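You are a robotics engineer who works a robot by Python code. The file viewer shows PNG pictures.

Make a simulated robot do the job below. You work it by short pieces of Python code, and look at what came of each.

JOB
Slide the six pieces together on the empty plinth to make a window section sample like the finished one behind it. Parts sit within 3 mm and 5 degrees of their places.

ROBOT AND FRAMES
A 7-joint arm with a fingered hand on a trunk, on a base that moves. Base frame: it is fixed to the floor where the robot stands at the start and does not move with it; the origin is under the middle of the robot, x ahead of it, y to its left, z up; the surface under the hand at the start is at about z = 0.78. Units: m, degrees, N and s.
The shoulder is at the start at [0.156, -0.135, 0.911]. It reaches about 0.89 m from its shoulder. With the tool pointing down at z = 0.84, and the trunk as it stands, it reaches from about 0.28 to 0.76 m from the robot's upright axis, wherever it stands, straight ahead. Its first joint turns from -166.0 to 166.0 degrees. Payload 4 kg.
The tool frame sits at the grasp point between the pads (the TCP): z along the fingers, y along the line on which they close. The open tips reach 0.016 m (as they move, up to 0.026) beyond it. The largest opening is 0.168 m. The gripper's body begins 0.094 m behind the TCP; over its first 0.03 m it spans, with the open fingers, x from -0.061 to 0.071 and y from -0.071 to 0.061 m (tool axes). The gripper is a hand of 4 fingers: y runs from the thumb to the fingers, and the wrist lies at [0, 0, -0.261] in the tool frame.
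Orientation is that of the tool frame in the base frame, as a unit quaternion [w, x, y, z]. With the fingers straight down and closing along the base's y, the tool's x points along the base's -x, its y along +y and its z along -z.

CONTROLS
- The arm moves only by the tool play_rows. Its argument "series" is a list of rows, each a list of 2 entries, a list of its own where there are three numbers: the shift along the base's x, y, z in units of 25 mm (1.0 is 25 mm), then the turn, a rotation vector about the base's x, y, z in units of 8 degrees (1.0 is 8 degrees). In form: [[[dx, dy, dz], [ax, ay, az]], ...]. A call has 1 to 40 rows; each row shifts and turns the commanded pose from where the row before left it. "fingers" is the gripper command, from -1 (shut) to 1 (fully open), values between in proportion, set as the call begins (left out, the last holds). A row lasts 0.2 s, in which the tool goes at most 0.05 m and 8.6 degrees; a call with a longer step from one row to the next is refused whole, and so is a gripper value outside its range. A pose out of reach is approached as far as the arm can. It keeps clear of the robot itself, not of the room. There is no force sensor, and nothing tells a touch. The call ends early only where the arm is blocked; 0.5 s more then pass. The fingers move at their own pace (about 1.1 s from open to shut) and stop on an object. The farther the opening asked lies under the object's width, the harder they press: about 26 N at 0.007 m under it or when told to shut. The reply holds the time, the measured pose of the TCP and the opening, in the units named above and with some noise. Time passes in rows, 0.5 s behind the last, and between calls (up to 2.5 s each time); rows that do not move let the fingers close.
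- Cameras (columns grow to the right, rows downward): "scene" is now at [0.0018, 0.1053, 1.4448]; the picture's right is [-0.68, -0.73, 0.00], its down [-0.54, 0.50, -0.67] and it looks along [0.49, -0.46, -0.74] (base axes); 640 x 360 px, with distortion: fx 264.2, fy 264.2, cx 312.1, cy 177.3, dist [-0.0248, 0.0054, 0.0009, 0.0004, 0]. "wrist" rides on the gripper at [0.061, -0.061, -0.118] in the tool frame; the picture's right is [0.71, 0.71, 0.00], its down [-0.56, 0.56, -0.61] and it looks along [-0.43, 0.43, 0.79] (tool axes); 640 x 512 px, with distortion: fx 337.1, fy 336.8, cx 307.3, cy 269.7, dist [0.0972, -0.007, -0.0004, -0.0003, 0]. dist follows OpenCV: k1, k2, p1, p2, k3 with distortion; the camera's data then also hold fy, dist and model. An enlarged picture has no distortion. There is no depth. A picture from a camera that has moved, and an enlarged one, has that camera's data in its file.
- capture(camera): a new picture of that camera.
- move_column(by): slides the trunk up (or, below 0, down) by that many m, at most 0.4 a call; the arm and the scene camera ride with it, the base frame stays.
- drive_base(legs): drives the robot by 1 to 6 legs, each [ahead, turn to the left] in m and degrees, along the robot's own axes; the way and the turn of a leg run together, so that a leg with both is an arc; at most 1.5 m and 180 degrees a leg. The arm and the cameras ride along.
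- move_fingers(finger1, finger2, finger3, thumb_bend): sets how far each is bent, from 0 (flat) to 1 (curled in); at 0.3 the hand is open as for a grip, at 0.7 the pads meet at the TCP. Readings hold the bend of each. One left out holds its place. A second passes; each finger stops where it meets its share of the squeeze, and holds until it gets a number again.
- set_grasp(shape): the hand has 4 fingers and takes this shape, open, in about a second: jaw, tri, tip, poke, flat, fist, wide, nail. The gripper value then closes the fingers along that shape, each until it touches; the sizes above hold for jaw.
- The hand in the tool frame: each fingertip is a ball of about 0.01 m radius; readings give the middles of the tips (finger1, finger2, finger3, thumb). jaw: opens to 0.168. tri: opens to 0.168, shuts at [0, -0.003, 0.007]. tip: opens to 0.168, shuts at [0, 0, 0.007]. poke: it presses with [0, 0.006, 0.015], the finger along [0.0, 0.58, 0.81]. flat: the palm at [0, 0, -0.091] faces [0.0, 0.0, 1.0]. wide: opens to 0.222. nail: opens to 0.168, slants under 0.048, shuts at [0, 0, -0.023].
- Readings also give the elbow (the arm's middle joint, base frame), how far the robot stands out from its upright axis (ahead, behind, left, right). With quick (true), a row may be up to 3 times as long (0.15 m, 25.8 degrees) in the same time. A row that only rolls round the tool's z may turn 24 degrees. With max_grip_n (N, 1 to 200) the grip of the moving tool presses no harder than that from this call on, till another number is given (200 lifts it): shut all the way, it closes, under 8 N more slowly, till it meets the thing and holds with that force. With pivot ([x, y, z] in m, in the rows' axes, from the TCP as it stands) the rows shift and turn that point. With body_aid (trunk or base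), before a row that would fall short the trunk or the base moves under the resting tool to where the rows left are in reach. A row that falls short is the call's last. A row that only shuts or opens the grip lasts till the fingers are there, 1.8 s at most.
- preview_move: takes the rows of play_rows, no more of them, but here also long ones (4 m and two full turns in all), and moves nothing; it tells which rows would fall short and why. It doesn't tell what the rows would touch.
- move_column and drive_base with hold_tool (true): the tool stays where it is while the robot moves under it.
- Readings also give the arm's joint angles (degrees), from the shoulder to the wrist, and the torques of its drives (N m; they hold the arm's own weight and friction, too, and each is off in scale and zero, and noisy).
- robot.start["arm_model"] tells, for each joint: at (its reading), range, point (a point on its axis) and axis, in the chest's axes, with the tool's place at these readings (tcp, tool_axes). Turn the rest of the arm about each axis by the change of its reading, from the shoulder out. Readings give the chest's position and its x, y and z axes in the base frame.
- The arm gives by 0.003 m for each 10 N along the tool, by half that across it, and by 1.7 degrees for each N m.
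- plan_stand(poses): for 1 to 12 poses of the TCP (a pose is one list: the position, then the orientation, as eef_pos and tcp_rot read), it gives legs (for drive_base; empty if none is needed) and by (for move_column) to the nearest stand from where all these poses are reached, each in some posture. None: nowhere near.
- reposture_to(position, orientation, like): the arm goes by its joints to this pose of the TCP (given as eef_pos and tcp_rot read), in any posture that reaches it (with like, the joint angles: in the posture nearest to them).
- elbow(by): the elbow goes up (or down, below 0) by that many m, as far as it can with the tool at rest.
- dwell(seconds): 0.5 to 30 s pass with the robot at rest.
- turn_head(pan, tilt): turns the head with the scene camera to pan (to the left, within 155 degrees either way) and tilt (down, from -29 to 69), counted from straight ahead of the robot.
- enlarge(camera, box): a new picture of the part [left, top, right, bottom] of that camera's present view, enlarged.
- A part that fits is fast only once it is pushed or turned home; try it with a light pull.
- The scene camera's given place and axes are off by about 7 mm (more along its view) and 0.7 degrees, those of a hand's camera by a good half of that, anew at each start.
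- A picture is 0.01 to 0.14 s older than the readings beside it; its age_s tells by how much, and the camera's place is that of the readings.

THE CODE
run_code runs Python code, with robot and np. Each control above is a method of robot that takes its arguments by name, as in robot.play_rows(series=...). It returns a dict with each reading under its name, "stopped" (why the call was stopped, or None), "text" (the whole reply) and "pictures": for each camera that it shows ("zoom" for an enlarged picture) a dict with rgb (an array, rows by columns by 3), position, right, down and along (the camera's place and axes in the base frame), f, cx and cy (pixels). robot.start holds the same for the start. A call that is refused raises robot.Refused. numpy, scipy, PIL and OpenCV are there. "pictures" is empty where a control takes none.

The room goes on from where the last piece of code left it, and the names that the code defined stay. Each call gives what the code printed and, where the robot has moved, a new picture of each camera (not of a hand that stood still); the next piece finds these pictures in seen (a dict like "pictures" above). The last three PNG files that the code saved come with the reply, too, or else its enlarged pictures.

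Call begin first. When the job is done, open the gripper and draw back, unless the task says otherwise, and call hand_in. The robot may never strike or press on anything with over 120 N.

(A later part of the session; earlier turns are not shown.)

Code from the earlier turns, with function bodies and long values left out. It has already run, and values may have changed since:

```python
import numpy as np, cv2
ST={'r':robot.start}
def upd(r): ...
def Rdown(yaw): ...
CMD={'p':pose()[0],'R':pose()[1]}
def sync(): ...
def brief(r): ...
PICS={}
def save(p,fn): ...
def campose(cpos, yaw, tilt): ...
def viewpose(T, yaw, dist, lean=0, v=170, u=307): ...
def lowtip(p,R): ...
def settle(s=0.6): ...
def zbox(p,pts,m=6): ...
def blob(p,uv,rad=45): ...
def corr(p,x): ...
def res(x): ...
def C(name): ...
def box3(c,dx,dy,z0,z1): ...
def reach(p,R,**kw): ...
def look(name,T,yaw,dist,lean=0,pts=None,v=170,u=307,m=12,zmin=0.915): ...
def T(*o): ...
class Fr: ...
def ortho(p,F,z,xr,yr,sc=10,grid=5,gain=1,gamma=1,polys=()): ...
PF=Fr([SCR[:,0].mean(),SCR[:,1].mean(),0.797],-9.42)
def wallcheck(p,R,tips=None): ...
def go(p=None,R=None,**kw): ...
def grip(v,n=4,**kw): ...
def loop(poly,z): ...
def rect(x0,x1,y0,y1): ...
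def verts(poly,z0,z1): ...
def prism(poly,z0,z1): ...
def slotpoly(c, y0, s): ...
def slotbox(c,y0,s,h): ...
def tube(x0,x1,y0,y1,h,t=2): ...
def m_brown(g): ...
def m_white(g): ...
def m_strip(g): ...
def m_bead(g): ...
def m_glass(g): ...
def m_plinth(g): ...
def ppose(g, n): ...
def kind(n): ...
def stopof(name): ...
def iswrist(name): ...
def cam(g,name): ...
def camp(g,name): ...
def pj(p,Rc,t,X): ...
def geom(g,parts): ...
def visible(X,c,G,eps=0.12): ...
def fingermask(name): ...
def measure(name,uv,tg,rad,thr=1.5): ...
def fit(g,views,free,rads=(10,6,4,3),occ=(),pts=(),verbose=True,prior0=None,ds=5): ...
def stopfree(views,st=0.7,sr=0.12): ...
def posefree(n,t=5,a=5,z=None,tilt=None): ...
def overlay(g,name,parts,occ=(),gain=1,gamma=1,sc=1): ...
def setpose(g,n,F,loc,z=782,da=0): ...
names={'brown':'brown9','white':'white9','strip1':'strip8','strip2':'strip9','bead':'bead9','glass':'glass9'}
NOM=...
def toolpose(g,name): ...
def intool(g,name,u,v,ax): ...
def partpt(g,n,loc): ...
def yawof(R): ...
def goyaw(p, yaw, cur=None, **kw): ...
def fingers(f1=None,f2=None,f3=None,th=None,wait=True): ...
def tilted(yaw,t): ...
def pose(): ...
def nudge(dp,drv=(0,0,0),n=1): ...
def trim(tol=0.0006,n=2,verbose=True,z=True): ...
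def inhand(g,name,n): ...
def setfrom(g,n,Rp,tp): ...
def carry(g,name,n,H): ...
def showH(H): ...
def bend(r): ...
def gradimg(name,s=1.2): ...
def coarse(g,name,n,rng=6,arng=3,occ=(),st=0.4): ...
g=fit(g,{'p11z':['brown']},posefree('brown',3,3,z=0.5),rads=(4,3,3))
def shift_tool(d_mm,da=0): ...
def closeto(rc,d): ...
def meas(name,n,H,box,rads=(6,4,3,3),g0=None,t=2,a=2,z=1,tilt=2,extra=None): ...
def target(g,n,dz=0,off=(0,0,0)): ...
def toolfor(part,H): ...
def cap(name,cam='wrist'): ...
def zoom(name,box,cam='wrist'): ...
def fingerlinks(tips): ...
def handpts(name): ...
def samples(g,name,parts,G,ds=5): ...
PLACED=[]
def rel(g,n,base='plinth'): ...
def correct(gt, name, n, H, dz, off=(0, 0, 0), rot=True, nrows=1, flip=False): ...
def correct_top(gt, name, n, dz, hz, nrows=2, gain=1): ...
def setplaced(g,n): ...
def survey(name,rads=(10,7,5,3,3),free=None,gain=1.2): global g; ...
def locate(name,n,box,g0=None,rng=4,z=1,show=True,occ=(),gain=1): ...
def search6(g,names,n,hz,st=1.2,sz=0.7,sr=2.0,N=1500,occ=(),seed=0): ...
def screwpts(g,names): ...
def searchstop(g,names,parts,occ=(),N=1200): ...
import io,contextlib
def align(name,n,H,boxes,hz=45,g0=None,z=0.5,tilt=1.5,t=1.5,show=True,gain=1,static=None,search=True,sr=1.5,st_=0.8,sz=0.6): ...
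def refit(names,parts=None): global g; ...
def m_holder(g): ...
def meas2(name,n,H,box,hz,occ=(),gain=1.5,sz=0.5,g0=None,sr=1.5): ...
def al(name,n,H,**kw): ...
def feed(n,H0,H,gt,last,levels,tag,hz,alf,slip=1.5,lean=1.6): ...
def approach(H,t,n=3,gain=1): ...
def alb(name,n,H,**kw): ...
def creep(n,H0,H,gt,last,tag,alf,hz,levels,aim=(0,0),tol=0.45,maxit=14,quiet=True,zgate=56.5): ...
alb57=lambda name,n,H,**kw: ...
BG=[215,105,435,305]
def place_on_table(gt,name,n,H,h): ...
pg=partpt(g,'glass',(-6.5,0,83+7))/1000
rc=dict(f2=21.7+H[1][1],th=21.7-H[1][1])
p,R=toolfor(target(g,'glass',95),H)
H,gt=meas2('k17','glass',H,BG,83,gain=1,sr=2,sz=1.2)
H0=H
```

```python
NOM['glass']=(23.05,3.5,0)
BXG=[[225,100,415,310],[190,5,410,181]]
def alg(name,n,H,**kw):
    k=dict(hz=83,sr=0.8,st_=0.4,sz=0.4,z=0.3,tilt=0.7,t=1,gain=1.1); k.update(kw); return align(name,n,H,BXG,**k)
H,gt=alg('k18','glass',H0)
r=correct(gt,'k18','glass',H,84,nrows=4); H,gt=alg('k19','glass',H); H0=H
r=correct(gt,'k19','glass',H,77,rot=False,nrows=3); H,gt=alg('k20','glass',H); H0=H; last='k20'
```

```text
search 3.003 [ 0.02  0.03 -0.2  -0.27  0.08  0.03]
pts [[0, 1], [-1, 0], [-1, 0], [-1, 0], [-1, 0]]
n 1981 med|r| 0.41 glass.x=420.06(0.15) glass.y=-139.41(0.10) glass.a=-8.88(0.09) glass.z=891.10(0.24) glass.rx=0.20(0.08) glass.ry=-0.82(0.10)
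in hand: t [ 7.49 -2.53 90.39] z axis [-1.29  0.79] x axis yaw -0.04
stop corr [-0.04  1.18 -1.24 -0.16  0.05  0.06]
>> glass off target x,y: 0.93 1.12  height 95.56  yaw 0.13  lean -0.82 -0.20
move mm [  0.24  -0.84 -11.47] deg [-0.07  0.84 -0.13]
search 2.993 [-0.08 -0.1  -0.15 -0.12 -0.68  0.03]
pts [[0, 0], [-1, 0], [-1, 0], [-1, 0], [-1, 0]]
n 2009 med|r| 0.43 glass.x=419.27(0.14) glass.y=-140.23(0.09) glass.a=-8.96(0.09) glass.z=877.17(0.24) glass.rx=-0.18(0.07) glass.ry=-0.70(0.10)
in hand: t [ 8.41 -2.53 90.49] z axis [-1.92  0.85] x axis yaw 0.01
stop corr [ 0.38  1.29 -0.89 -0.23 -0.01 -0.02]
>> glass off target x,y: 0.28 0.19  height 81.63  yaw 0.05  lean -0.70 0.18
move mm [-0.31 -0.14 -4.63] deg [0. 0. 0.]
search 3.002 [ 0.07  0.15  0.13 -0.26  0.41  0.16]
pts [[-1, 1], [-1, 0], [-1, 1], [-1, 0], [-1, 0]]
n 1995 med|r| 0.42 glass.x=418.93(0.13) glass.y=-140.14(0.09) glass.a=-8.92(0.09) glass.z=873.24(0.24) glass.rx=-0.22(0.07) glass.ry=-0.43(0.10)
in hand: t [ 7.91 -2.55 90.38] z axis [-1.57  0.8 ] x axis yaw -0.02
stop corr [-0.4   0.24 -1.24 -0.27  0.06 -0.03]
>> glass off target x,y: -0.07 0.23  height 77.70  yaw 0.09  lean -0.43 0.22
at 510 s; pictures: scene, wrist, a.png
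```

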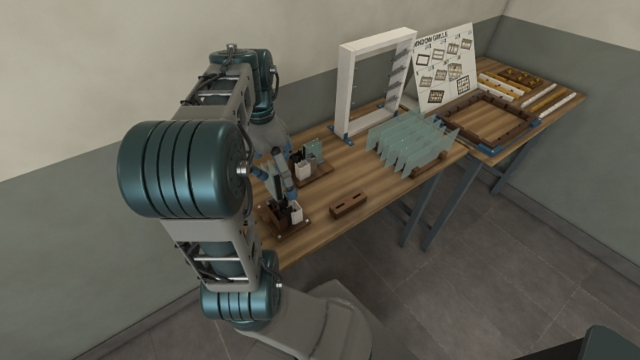

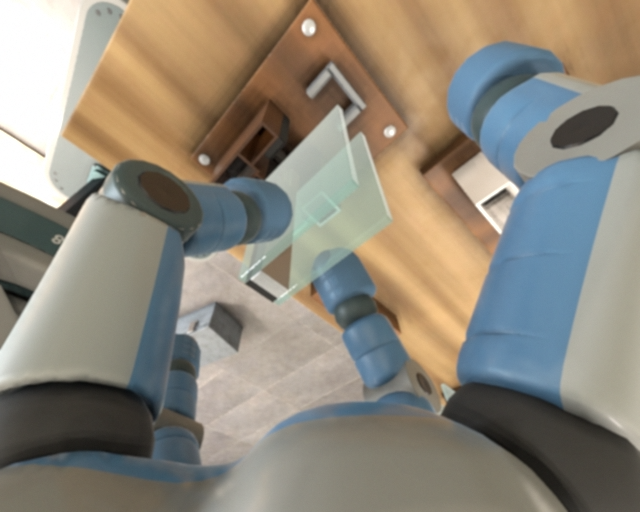

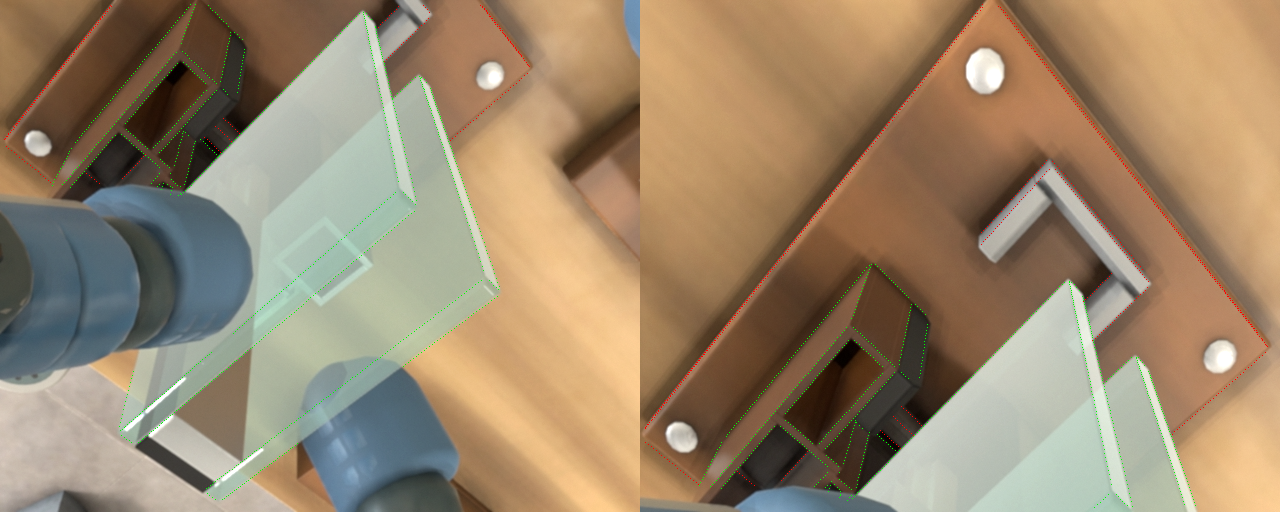

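```python
def lower(n,H,gt,last,tag,alf,levels,z0,dead=0.45,per=2.0):
    for i,L in enumerate(levels):
        tt,a,tl=rel(gt,n); e=tt[:2]-NOM[n][:2]; d=np.r_[-e*0.55*(np.abs(e)>dead),L-tt[2]]
        nudge(PF.R@d/1000,n=max(1,int(np.ceil(abs(d[2])/per)))); r=settle(0.8); sync(); last='%s%d'%(tag,i)
        with contextlib.redirect_stdout(io.StringIO()): H,gt=alf(last,n,H,sz=0.7,z=0.5,sr=1.0)
        tt,a,tl=rel(gt,n); print('move',np.round(d,2),'off %.2f %.2f h %.2f yaw %.2f lean %.2f %.2f'%(tt[0]-NOM[n][0],tt[1]-NOM[n][1],tt[2],(a+90)%180-90,*tl),'inhand',np.round(H[1],1),r['joint angles'][3])
        if abs(H[1][2]-z0)>1.5 or np.abs(tl).max()>2: print('STOP'); break
    return H,gt,last
H,gt,last=lower('glass',H,gt,last,'ka',alg,[73,68,59,52,42,32,24],90.3)
```

```text
move [ 0.  -0.  -4.7] off 0.28 0.40 h 73.34 yaw 0.07 lean -0.32 0.23 inhand [ 8.  -2.6 90.4] 109.4
move [-0.   -0.   -5.34] off 0.54 0.17 h 68.14 yaw 0.09 lean -0.35 0.23 inhand [ 8.  -2.5 90.4] 110.2
move [-0.3  -0.   -9.14] off -0.09 -0.40 h 58.60 yaw 0.07 lean -0.49 0.23 inhand [ 8.  -2.6 90.4] 111.7
move [ 0.   0.  -6.6] off 0.06 -0.25 h 51.39 yaw 0.07 lean -0.47 0.23 inhand [ 8.  -2.6 90.3] 112.8
move [-0.    0.   -9.39] off 0.50 -0.07 h 42.23 yaw 0.11 lean -0.45 0.28 inhand [ 8.1 -2.6 90.3] 114.0
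move [ -0.27   0.   -10.23] off -0.17 0.48 h 32.49 yaw 0.09 lean -0.49 0.30 inhand [ 8.1 -2.6 90.1] 115.6
move [ 0.   -0.26 -8.49] off 0.05 -1.03 h 23.54 yaw 0.09 lean -0.60 0.29 inhand [ 8.3 -2.6 90. ] 116.7
at 524 s; pictures: scene, wrist, a.png
```

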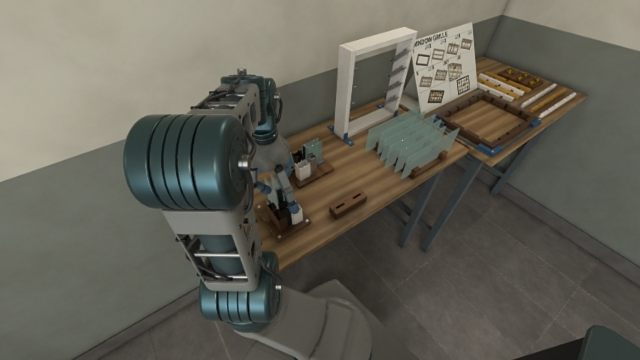

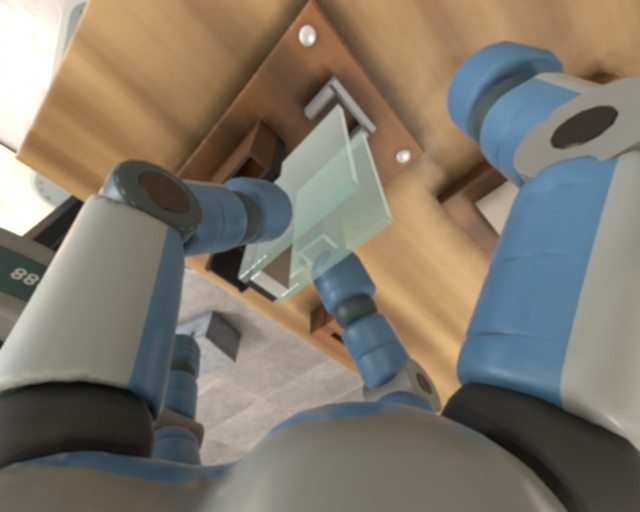

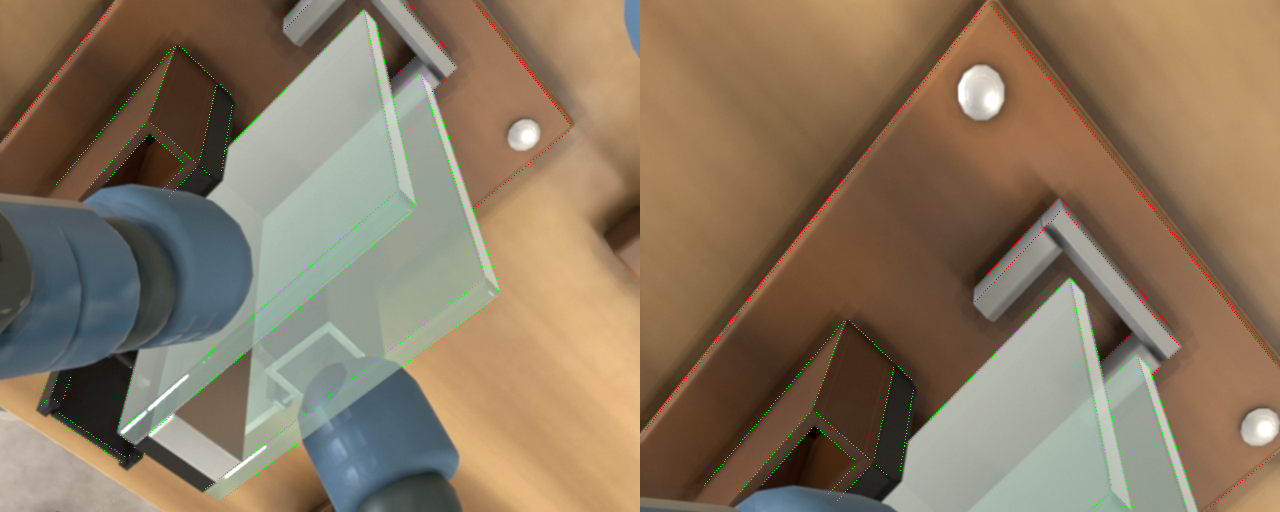

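```python
H,gt,last=lower('glass',H,gt,last,'kb',alg,[20,17,14.5,12.5,10.5,8],90.2,per=1.2)
```

```text
move [-0.    0.57 -3.54] off -0.72 -0.47 h 19.98 yaw 0.10 lean -0.55 0.28 inhand [ 8.2 -2.6 90.1] 117.3
move [ 0.39  0.26 -2.98] off -0.23 0.59 h 16.82 yaw 0.13 lean -0.63 0.25 inhand [ 8.2 -2.6 90.1] 117.7
move [ 0.   -0.32 -2.32] off -0.15 0.63 h 15.35 yaw 0.13 lean -0.58 0.24 inhand [ 8.2 -2.6 90.1] 117.9
move [ 0.   -0.35 -2.85] off 0.65 -0.22 h 12.06 yaw 0.12 lean -0.53 0.27 inhand [ 8.2 -2.6 90.1] 118.1
move [-0.36  0.   -1.56] off 0.32 -0.87 h 10.50 yaw 0.14 lean -0.66 0.24 inhand [ 8.3 -2.6 90.2] 118.3
move [-0.    0.48 -2.5 ] off -0.36 -0.34 h 7.37 yaw 0.13 lean -0.53 0.28 inhand [ 8.2 -2.6 90.2] 118.8
at 534 s; pictures: scene, wrist, a.png
```

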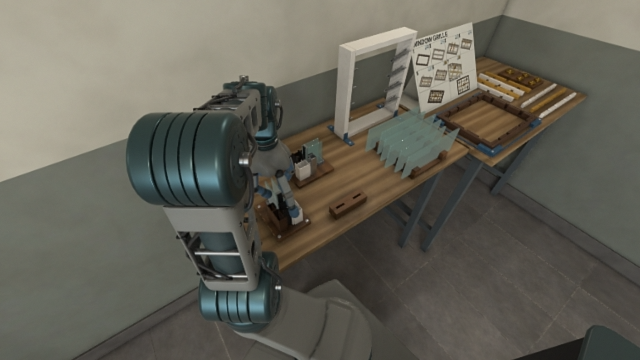

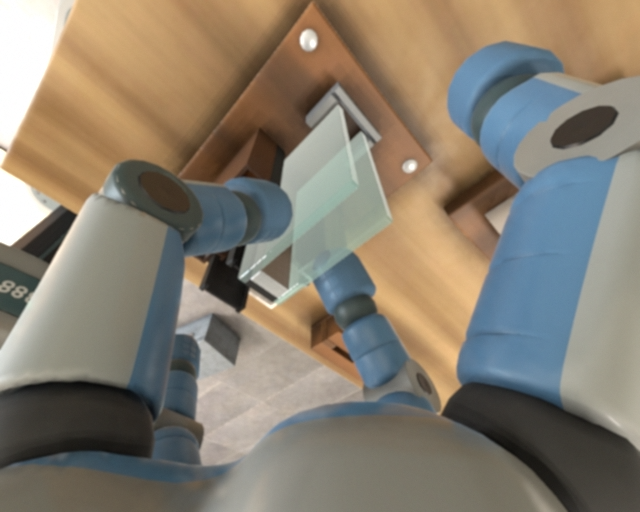

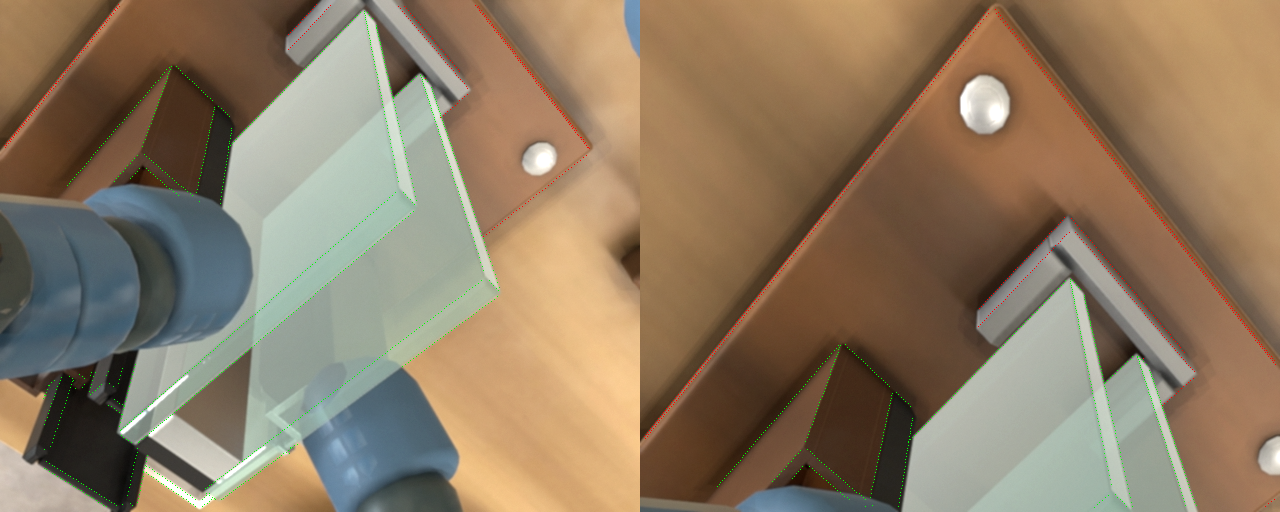

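```python
H,gt,last=lower('glass',H,gt,last,'kc',alg,[3.5,-0.3],90.2,per=1.2,dead=0.6); print(ST['r']['fingertips'])
```

```text
move [ 0.    0.   -3.87] off 0.01 -0.24 h 4.65 yaw 0.19 lean -0.59 0.30 inhand [ 8.3 -2.7 89.8] 119.1
move [-0.    0.   -4.95] off -0.20 -0.58 h 0.79 yaw 0.27 lean -0.95 0.81 inhand [ 8.9 -1.9 89.7] 119.8
[[0.0813, -0.0005, 0.0057], [-0.0005, 0.0178, 0.008], [-0.0973, 0.0, 0.0047], [-0.0001, -0.0198, 0.0061]]
at 538 s; pictures: scene, wrist, a.png
```

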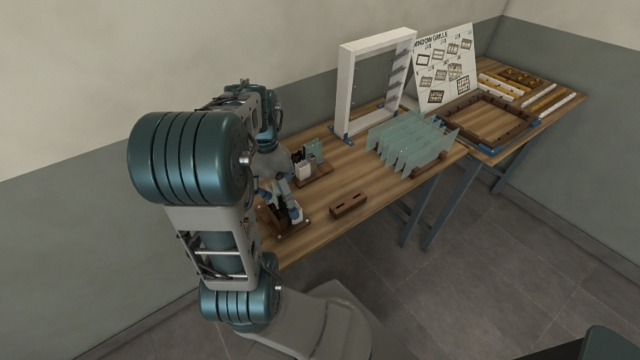

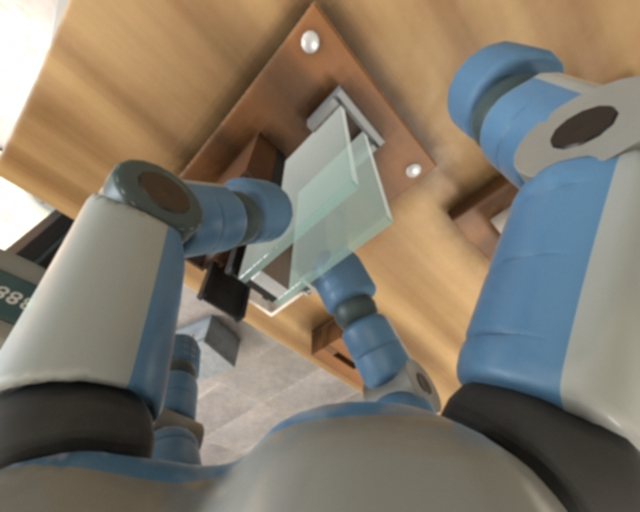

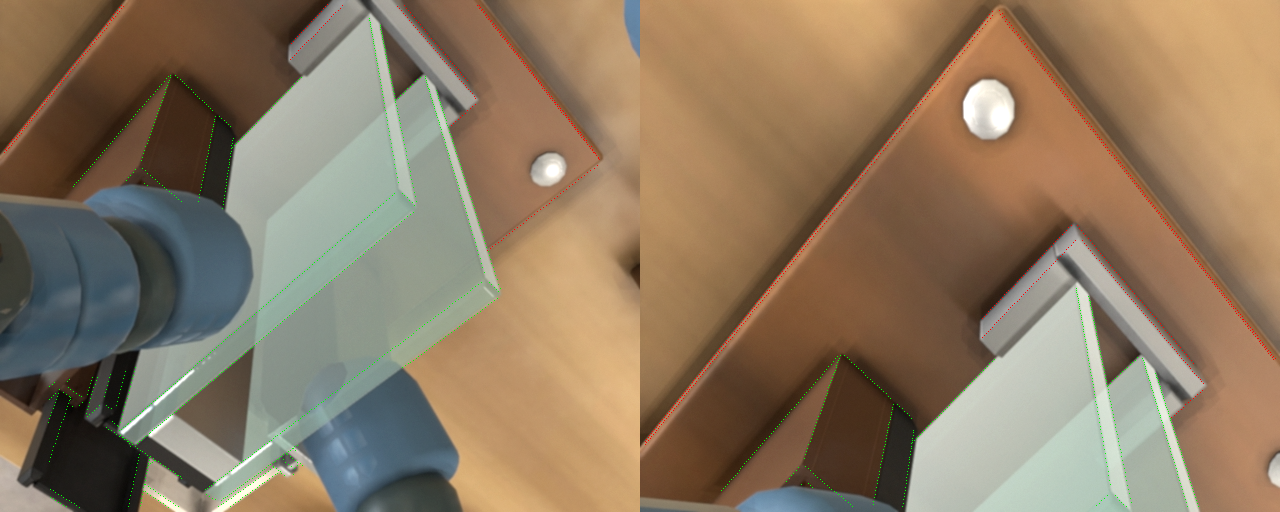

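```python
fingers(f2=bend(21.5),th=bend(24)); fingers(f2=bend(26),th=bend(29)); 
go(CMD['p']+[0,0,0.008],step=0.003); fingers(f2=bend(34),th=bend(36)); go(CMD['p']+[0,0,0.04],step=0.008); go([0.385,-0.135,0.975],Rdown(-189)); settle()
setplaced(g,'glass'); fingers(0.34,0.34,0.34,0.34); gt=survey('r6')
```

```text
bend [0.36, 0.64, 0.27, 0.64] tips [[81.3, -0.5, 5.7], [0.4, 22.4, 7.3], [-97.3, 0.0, 4.7], [-0.1, -23.5, 6.8]] None
bend [0.36, 0.62, 0.27, 0.61] tips [[81.3, -0.5, 5.7], [0.3, 26.9, 6.8], [-97.3, 0.0, 4.7], [0.0, -30.7, 7.1]] None
t 541.6 pos [ 0.4131 -0.1424  0.8939] err mm [ 0.3 -1.3 -0.3] rot err [0. 0. 0.] w 0.0709 stop None
bend [0.36, 0.58, 0.27, 0.58] tips [[81.3, -0.5, 5.7], [0.0, 35.1, 6.5], [-97.3, 0.0, 4.7], [-0.4, -36.7, 6.7]] None
t 544.8 pos [ 0.4139 -0.1405  0.9322] err mm [ 1.1  0.6 -2. ] rot err [ 0.1 -0.  -0. ] w 0.0737 stop None
t 545.8 pos [ 0.3851 -0.1354  0.9752] err mm [ 0.1 -0.4  0.2] rot err [0.  0.1 0.2] w 0.0737 stop None
bend [0.34, 0.34, 0.34, 0.33] tips [[85.3, -0.3, 6.9], [0.4, 84.8, 7.3], [-84.6, 0.4, 7.3], [-1.1, -84.6, 7.3]] None
n 2468 med|r| 0.32 brown.x=-34.09(0.33) brown.y=26.54(0.24) brown.a=0.77(0.13) brown.z=-0.22(0.50) brown.rx=0.01(0.24) brown.ry=-0.34(0.30) white.x=-34.39(0.42) white.y=-24.20(0.36) white.a=-1.04(0.37) white.z=0.22(0.67) white.rx=0.07(0.34) white.ry=-0.08(0.37) strip2.x=-22.02(0.48) strip2.y=2.98(0.46) strip2.a=0.02(0.60) strip2.z=0.13(0.89) strip2.rx=0.14(0.36) strip2.ry=-0.01(0.35) strip1.x=-46.02(0.49) strip1.y=2.81(0.44) strip1.a=-0.25(0.61) strip1.z=0.03(0.84) strip1.rx=0.12(0.35) strip1.ry=-0.11(0.35) bead.x=1.78(0.36) bead.y=-27.77(0.48) bead.a=-1.79(0.44) bead.z=-0.11(0.67) bead.rx=0.21(0.34) bead.ry=0.08(0.28) glass.x=22.98(0.22) glass.y=2.94(0.15) glass.a=0.40(0.12) glass.z=0.42(0.44) glass.rx=-0.13(0.13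) glass.ry=0.08(0.21)
stop corr [-0.24 -0.68  0.75 -0.09  0.1   0.03]
at 549 s; pictures: scene, wrist, a.png
```

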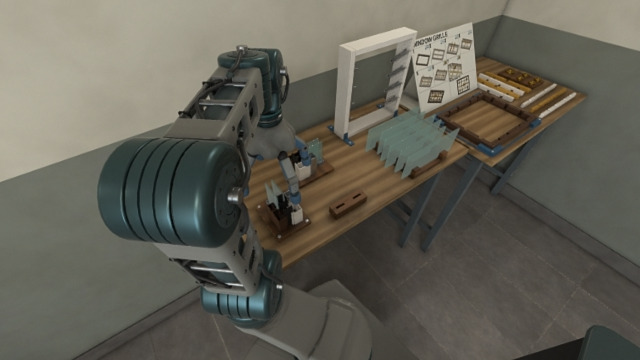

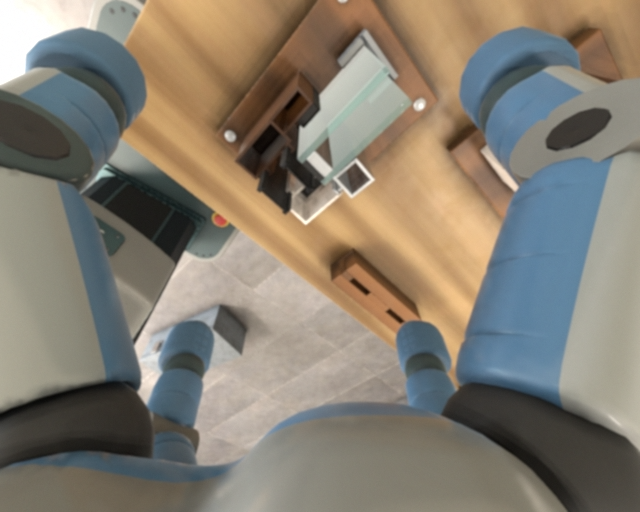

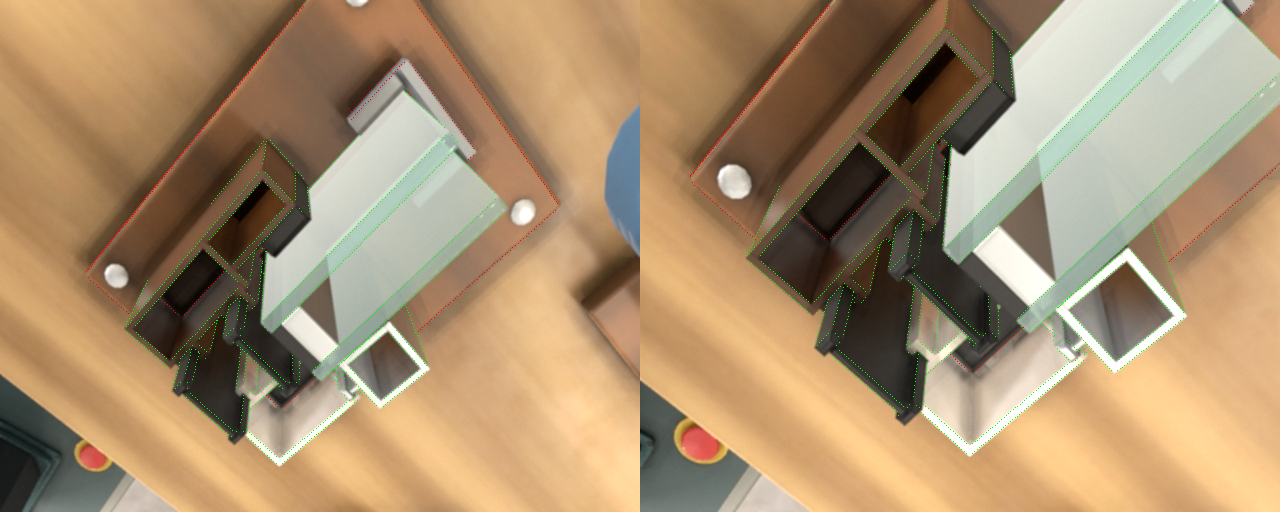

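```python
CMD['yaw']=-189
goyaw([0.385,-0.13,0.98],-99); settle(); gt=survey('r7')
goyaw([0.36,-0.15,0.98],-9); settle(); gt=survey('r8')
names3=['r6','r7','r8']; v={n+s:['plinth']+PLACED for n in names3 for s in('_0','_1')}; gf=dict(g)
for n in names3: gf=searchstop(gf,[n+'_0',n+'_1'],['plinth']+PLACED)
fr=stopfree(v,1,0.12)
for n in PLACED: fr.update(posefree(n,2,3,z=4,tilt=1.5))
gf=fit(gf,v,fr,rads=(7,5,3,3),pts=screwpts(gf,list(v)),verbose=False)
REF={'brown':(-34.4,27),'white':(-34.4,-23.95),'strip1':(-46.4,3.1),'strip2':(-22.45,3.1),'bead':(2.7,-26.45),'glass':(23.1,3.55)}
for n in PLACED:
    tt,a,tl=rel(gf,n); print('%-7s dx %.2f dy %.2f dz %.2f yaw %.2f lean %.2f %.2f'%(n,tt[0]-REF[n][0],tt[1]-REF[n][1],tt[2],a,*tl))
save(np.hstack([cv2.copyMakeBorder(i,0,512-i.shape[0],0,0,0) for i in [overlay(gf,k,v[k],gain=1.2) for k in ['r7_0','r8_0']]]),'a.png')
```

```text
t 552.4 pos [ 0.3853 -0.1302  0.98  ] err mm [ 0.3 -0.2  0. ] rot err [-0.2 -0.1  0.1] w 0.1049 stop None
n 3000 med|r| 0.31 brown.x=-34.30(0.25) brown.y=26.64(0.35) brown.a=0.65(0.13) brown.z=-0.35(0.49) brown.rx=0.04(0.34) brown.ry=0.02(0.27) white.x=-34.40(0.12) white.y=-24.20(0.21) white.a=-1.02(0.20) white.z=-0.14(0.53) white.rx=0.09(0.21) white.ry=0.01(0.16) strip2.x=-22.02(0.26) strip2.y=3.08(0.48) strip2.a=-0.12(0.47) strip2.z=0.07(0.90) strip2.rx=0.11(0.36) strip2.ry=-0.09(0.20) strip1.x=-46.23(0.28) strip1.y=2.93(0.51) strip1.a=-0.14(0.38) strip1.z=0.09(0.94) strip1.rx=0.07(0.36) strip1.ry=0.06(0.22) bead.x=1.75(0.42) bead.y=-27.70(0.48) bead.a=-1.94(0.45) bead.z=0.12(0.70) bead.rx=0.14(0.35) bead.ry=0.04(0.32) glass.x=23.07(0.32) glass.y=3.01(0.22) glass.a=0.26(0.13) glass.z=0.15(0.56) glass.rx=-0.08(0.16) glass.ry=-0.01(0.22)
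stop corr [ 0.24 -0.92 -0.22 -0.02 -0.02 -0.1 ]
t 556.7 pos [ 0.3607 -0.1487  0.9795] err mm [ 0.7  1.3 -0.5] rot err [-0.1  0.   0.2] w 0.1049 stop None
n 3045 med|r| 0.32 brown.x=-34.30(0.23) brown.y=27.00(0.35) brown.a=0.66(0.16) brown.z=-0.41(0.54) brown.rx=-0.15(0.31) brown.ry=0.01(0.22) white.x=-34.59(0.14) white.y=-23.82(0.12) white.a=-1.08(0.17) white.z=0.12(0.52) white.rx=-0.05(0.14) white.ry=0.06(0.16) strip2.x=-22.26(0.30) strip2.y=3.23(0.46) strip2.a=0.11(0.52) strip2.z=0.06(0.86) strip2.rx=0.09(0.34) strip2.ry=0.19(0.20) strip1.x=-46.16(0.25) strip1.y=3.10(0.48) strip1.a=0.01(0.48) strip1.z=-0.02(0.89) strip1.rx=0.03(0.34) strip1.ry=-0.05(0.19) bead.x=1.49(0.40) bead.y=-27.40(0.21) bead.a=-1.57(0.32) bead.z=0.53(0.63) bead.rx=0.25(0.19) bead.ry=-0.09(0.29) glass.x=22.92(0.45) glass.y=3.53(0.29) glass.a=0.25(0.14) glass.z=0.26(0.61) glass.rx=0.12(0.21) glass.ry=0.05(0.29)
stop corr [ 0.66  0.62 -0.31 -0.    0.01 -0.01]
brown   dx 0.14 dy -0.53 dz 0.20 yaw 0.69 lean -0.13 0.22
white   dx -0.08 dy -0.12 dz 0.47 yaw -1.00 lean 0.01 -0.01
strip2  dx 0.21 dy 0.13 dz 0.37 yaw -0.17 lean 0.12 -0.29
strip1  dx 0.22 dy -0.26 dz 0.26 yaw -0.13 lean -0.00 -0.06
bead    dx -0.83 dy -0.94 dz 0.14 yaw -1.73 lean -0.07 -0.39
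glass   dx -0.23 dy -0.47 dz 0.29 yaw 0.35 lean 0.10 0.05
at 557 s; pictures: scene, wrist, a.png
```

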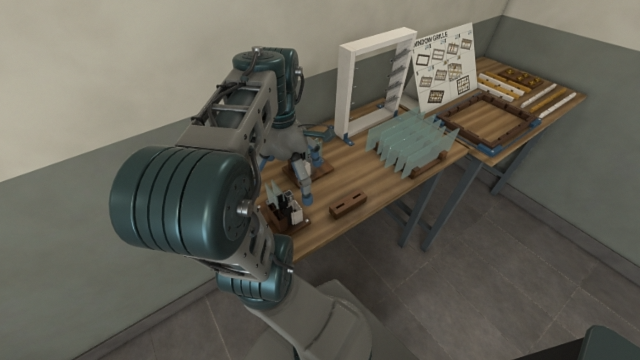

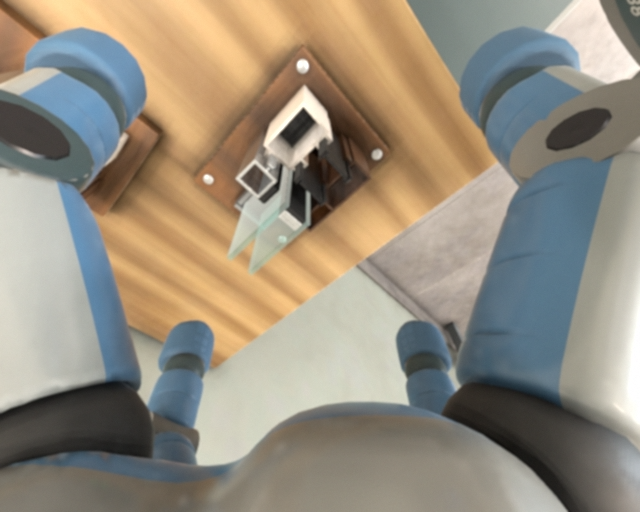

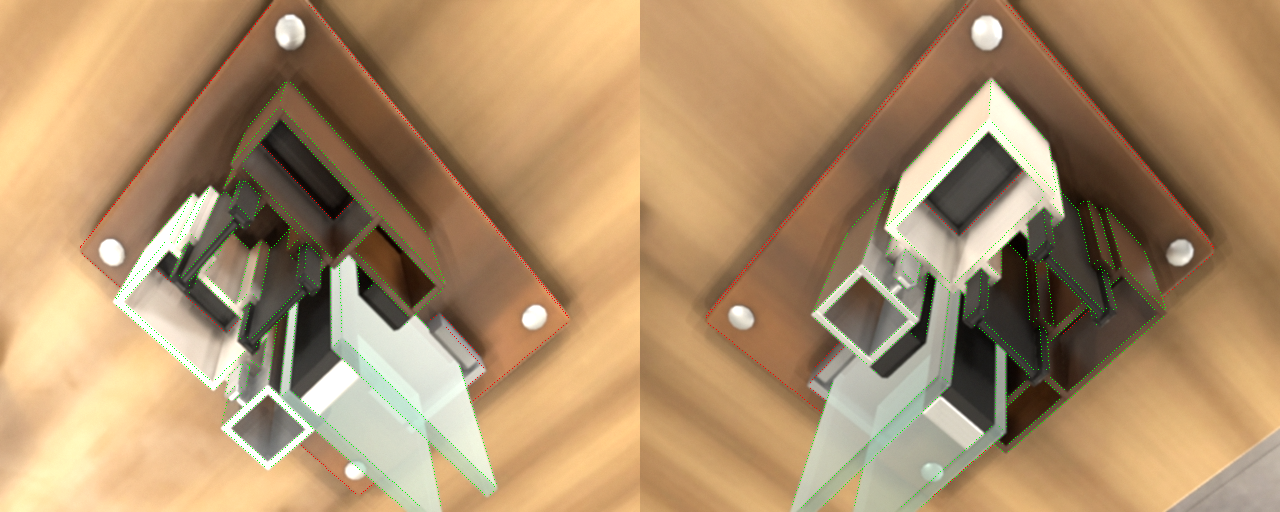

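```python
go([0.40,-0.16,1.06],Rdown(-30)); upd(robot.set_grasp(shape='jaw')); grip(1.0)
go([0.42,-0.22,1.11],Rdown(-45)); settle(2)
cap('end'); zoom('endz',[140,0,480,230]); zoom('ends',[235,130,395,250],'scene')
save(overlay(gf,'endz',PLACED+list(names.values())),'a.png'); save(PICS['ends'],'b.png'); print(ST['r']['grip_width'])
```

```text
t 558.6 pos [ 0.4013 -0.1588  1.0611] err mm [1.3 1.2 1.1] rot err [-0.2  0.1  0.1] w 0.105 stop None
t 561.5 pos [ 0.4206 -0.2174  1.1096] err mm [ 0.6  2.6 -0.4] rot err [ 0.   0.  -0.3] w 0.1674 stop None
0.1674
at 564 s; pictures: scene, wrist, a.png, b.png
```

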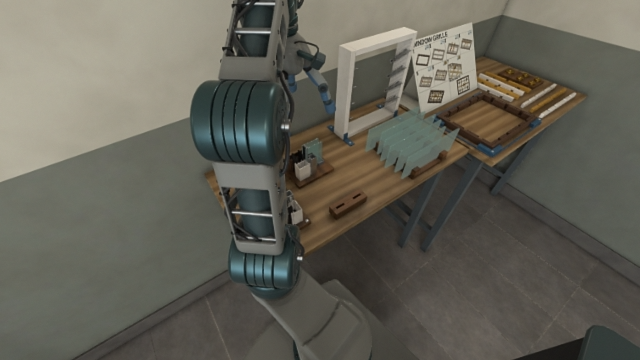

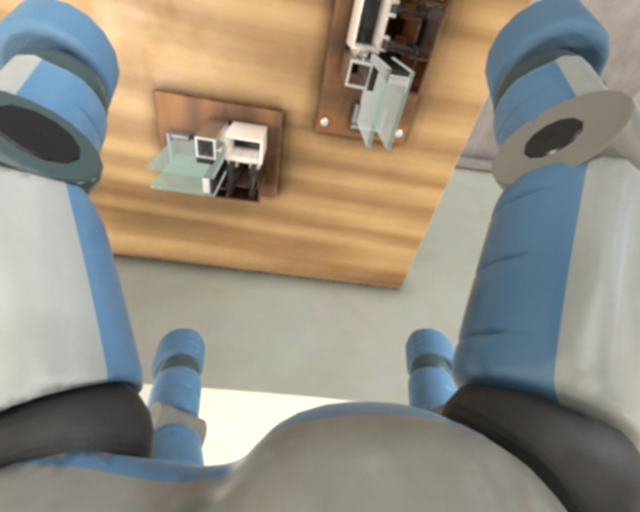

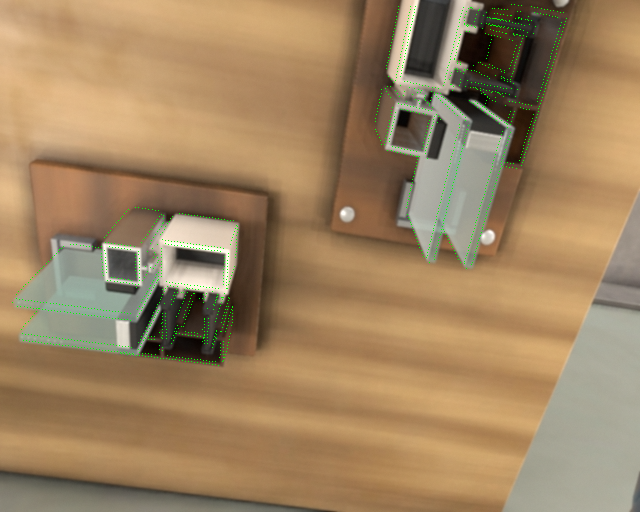

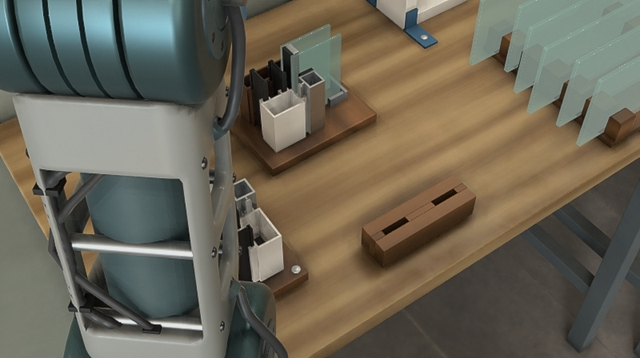

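Request:
hand_in()

```text
Handed in.
```

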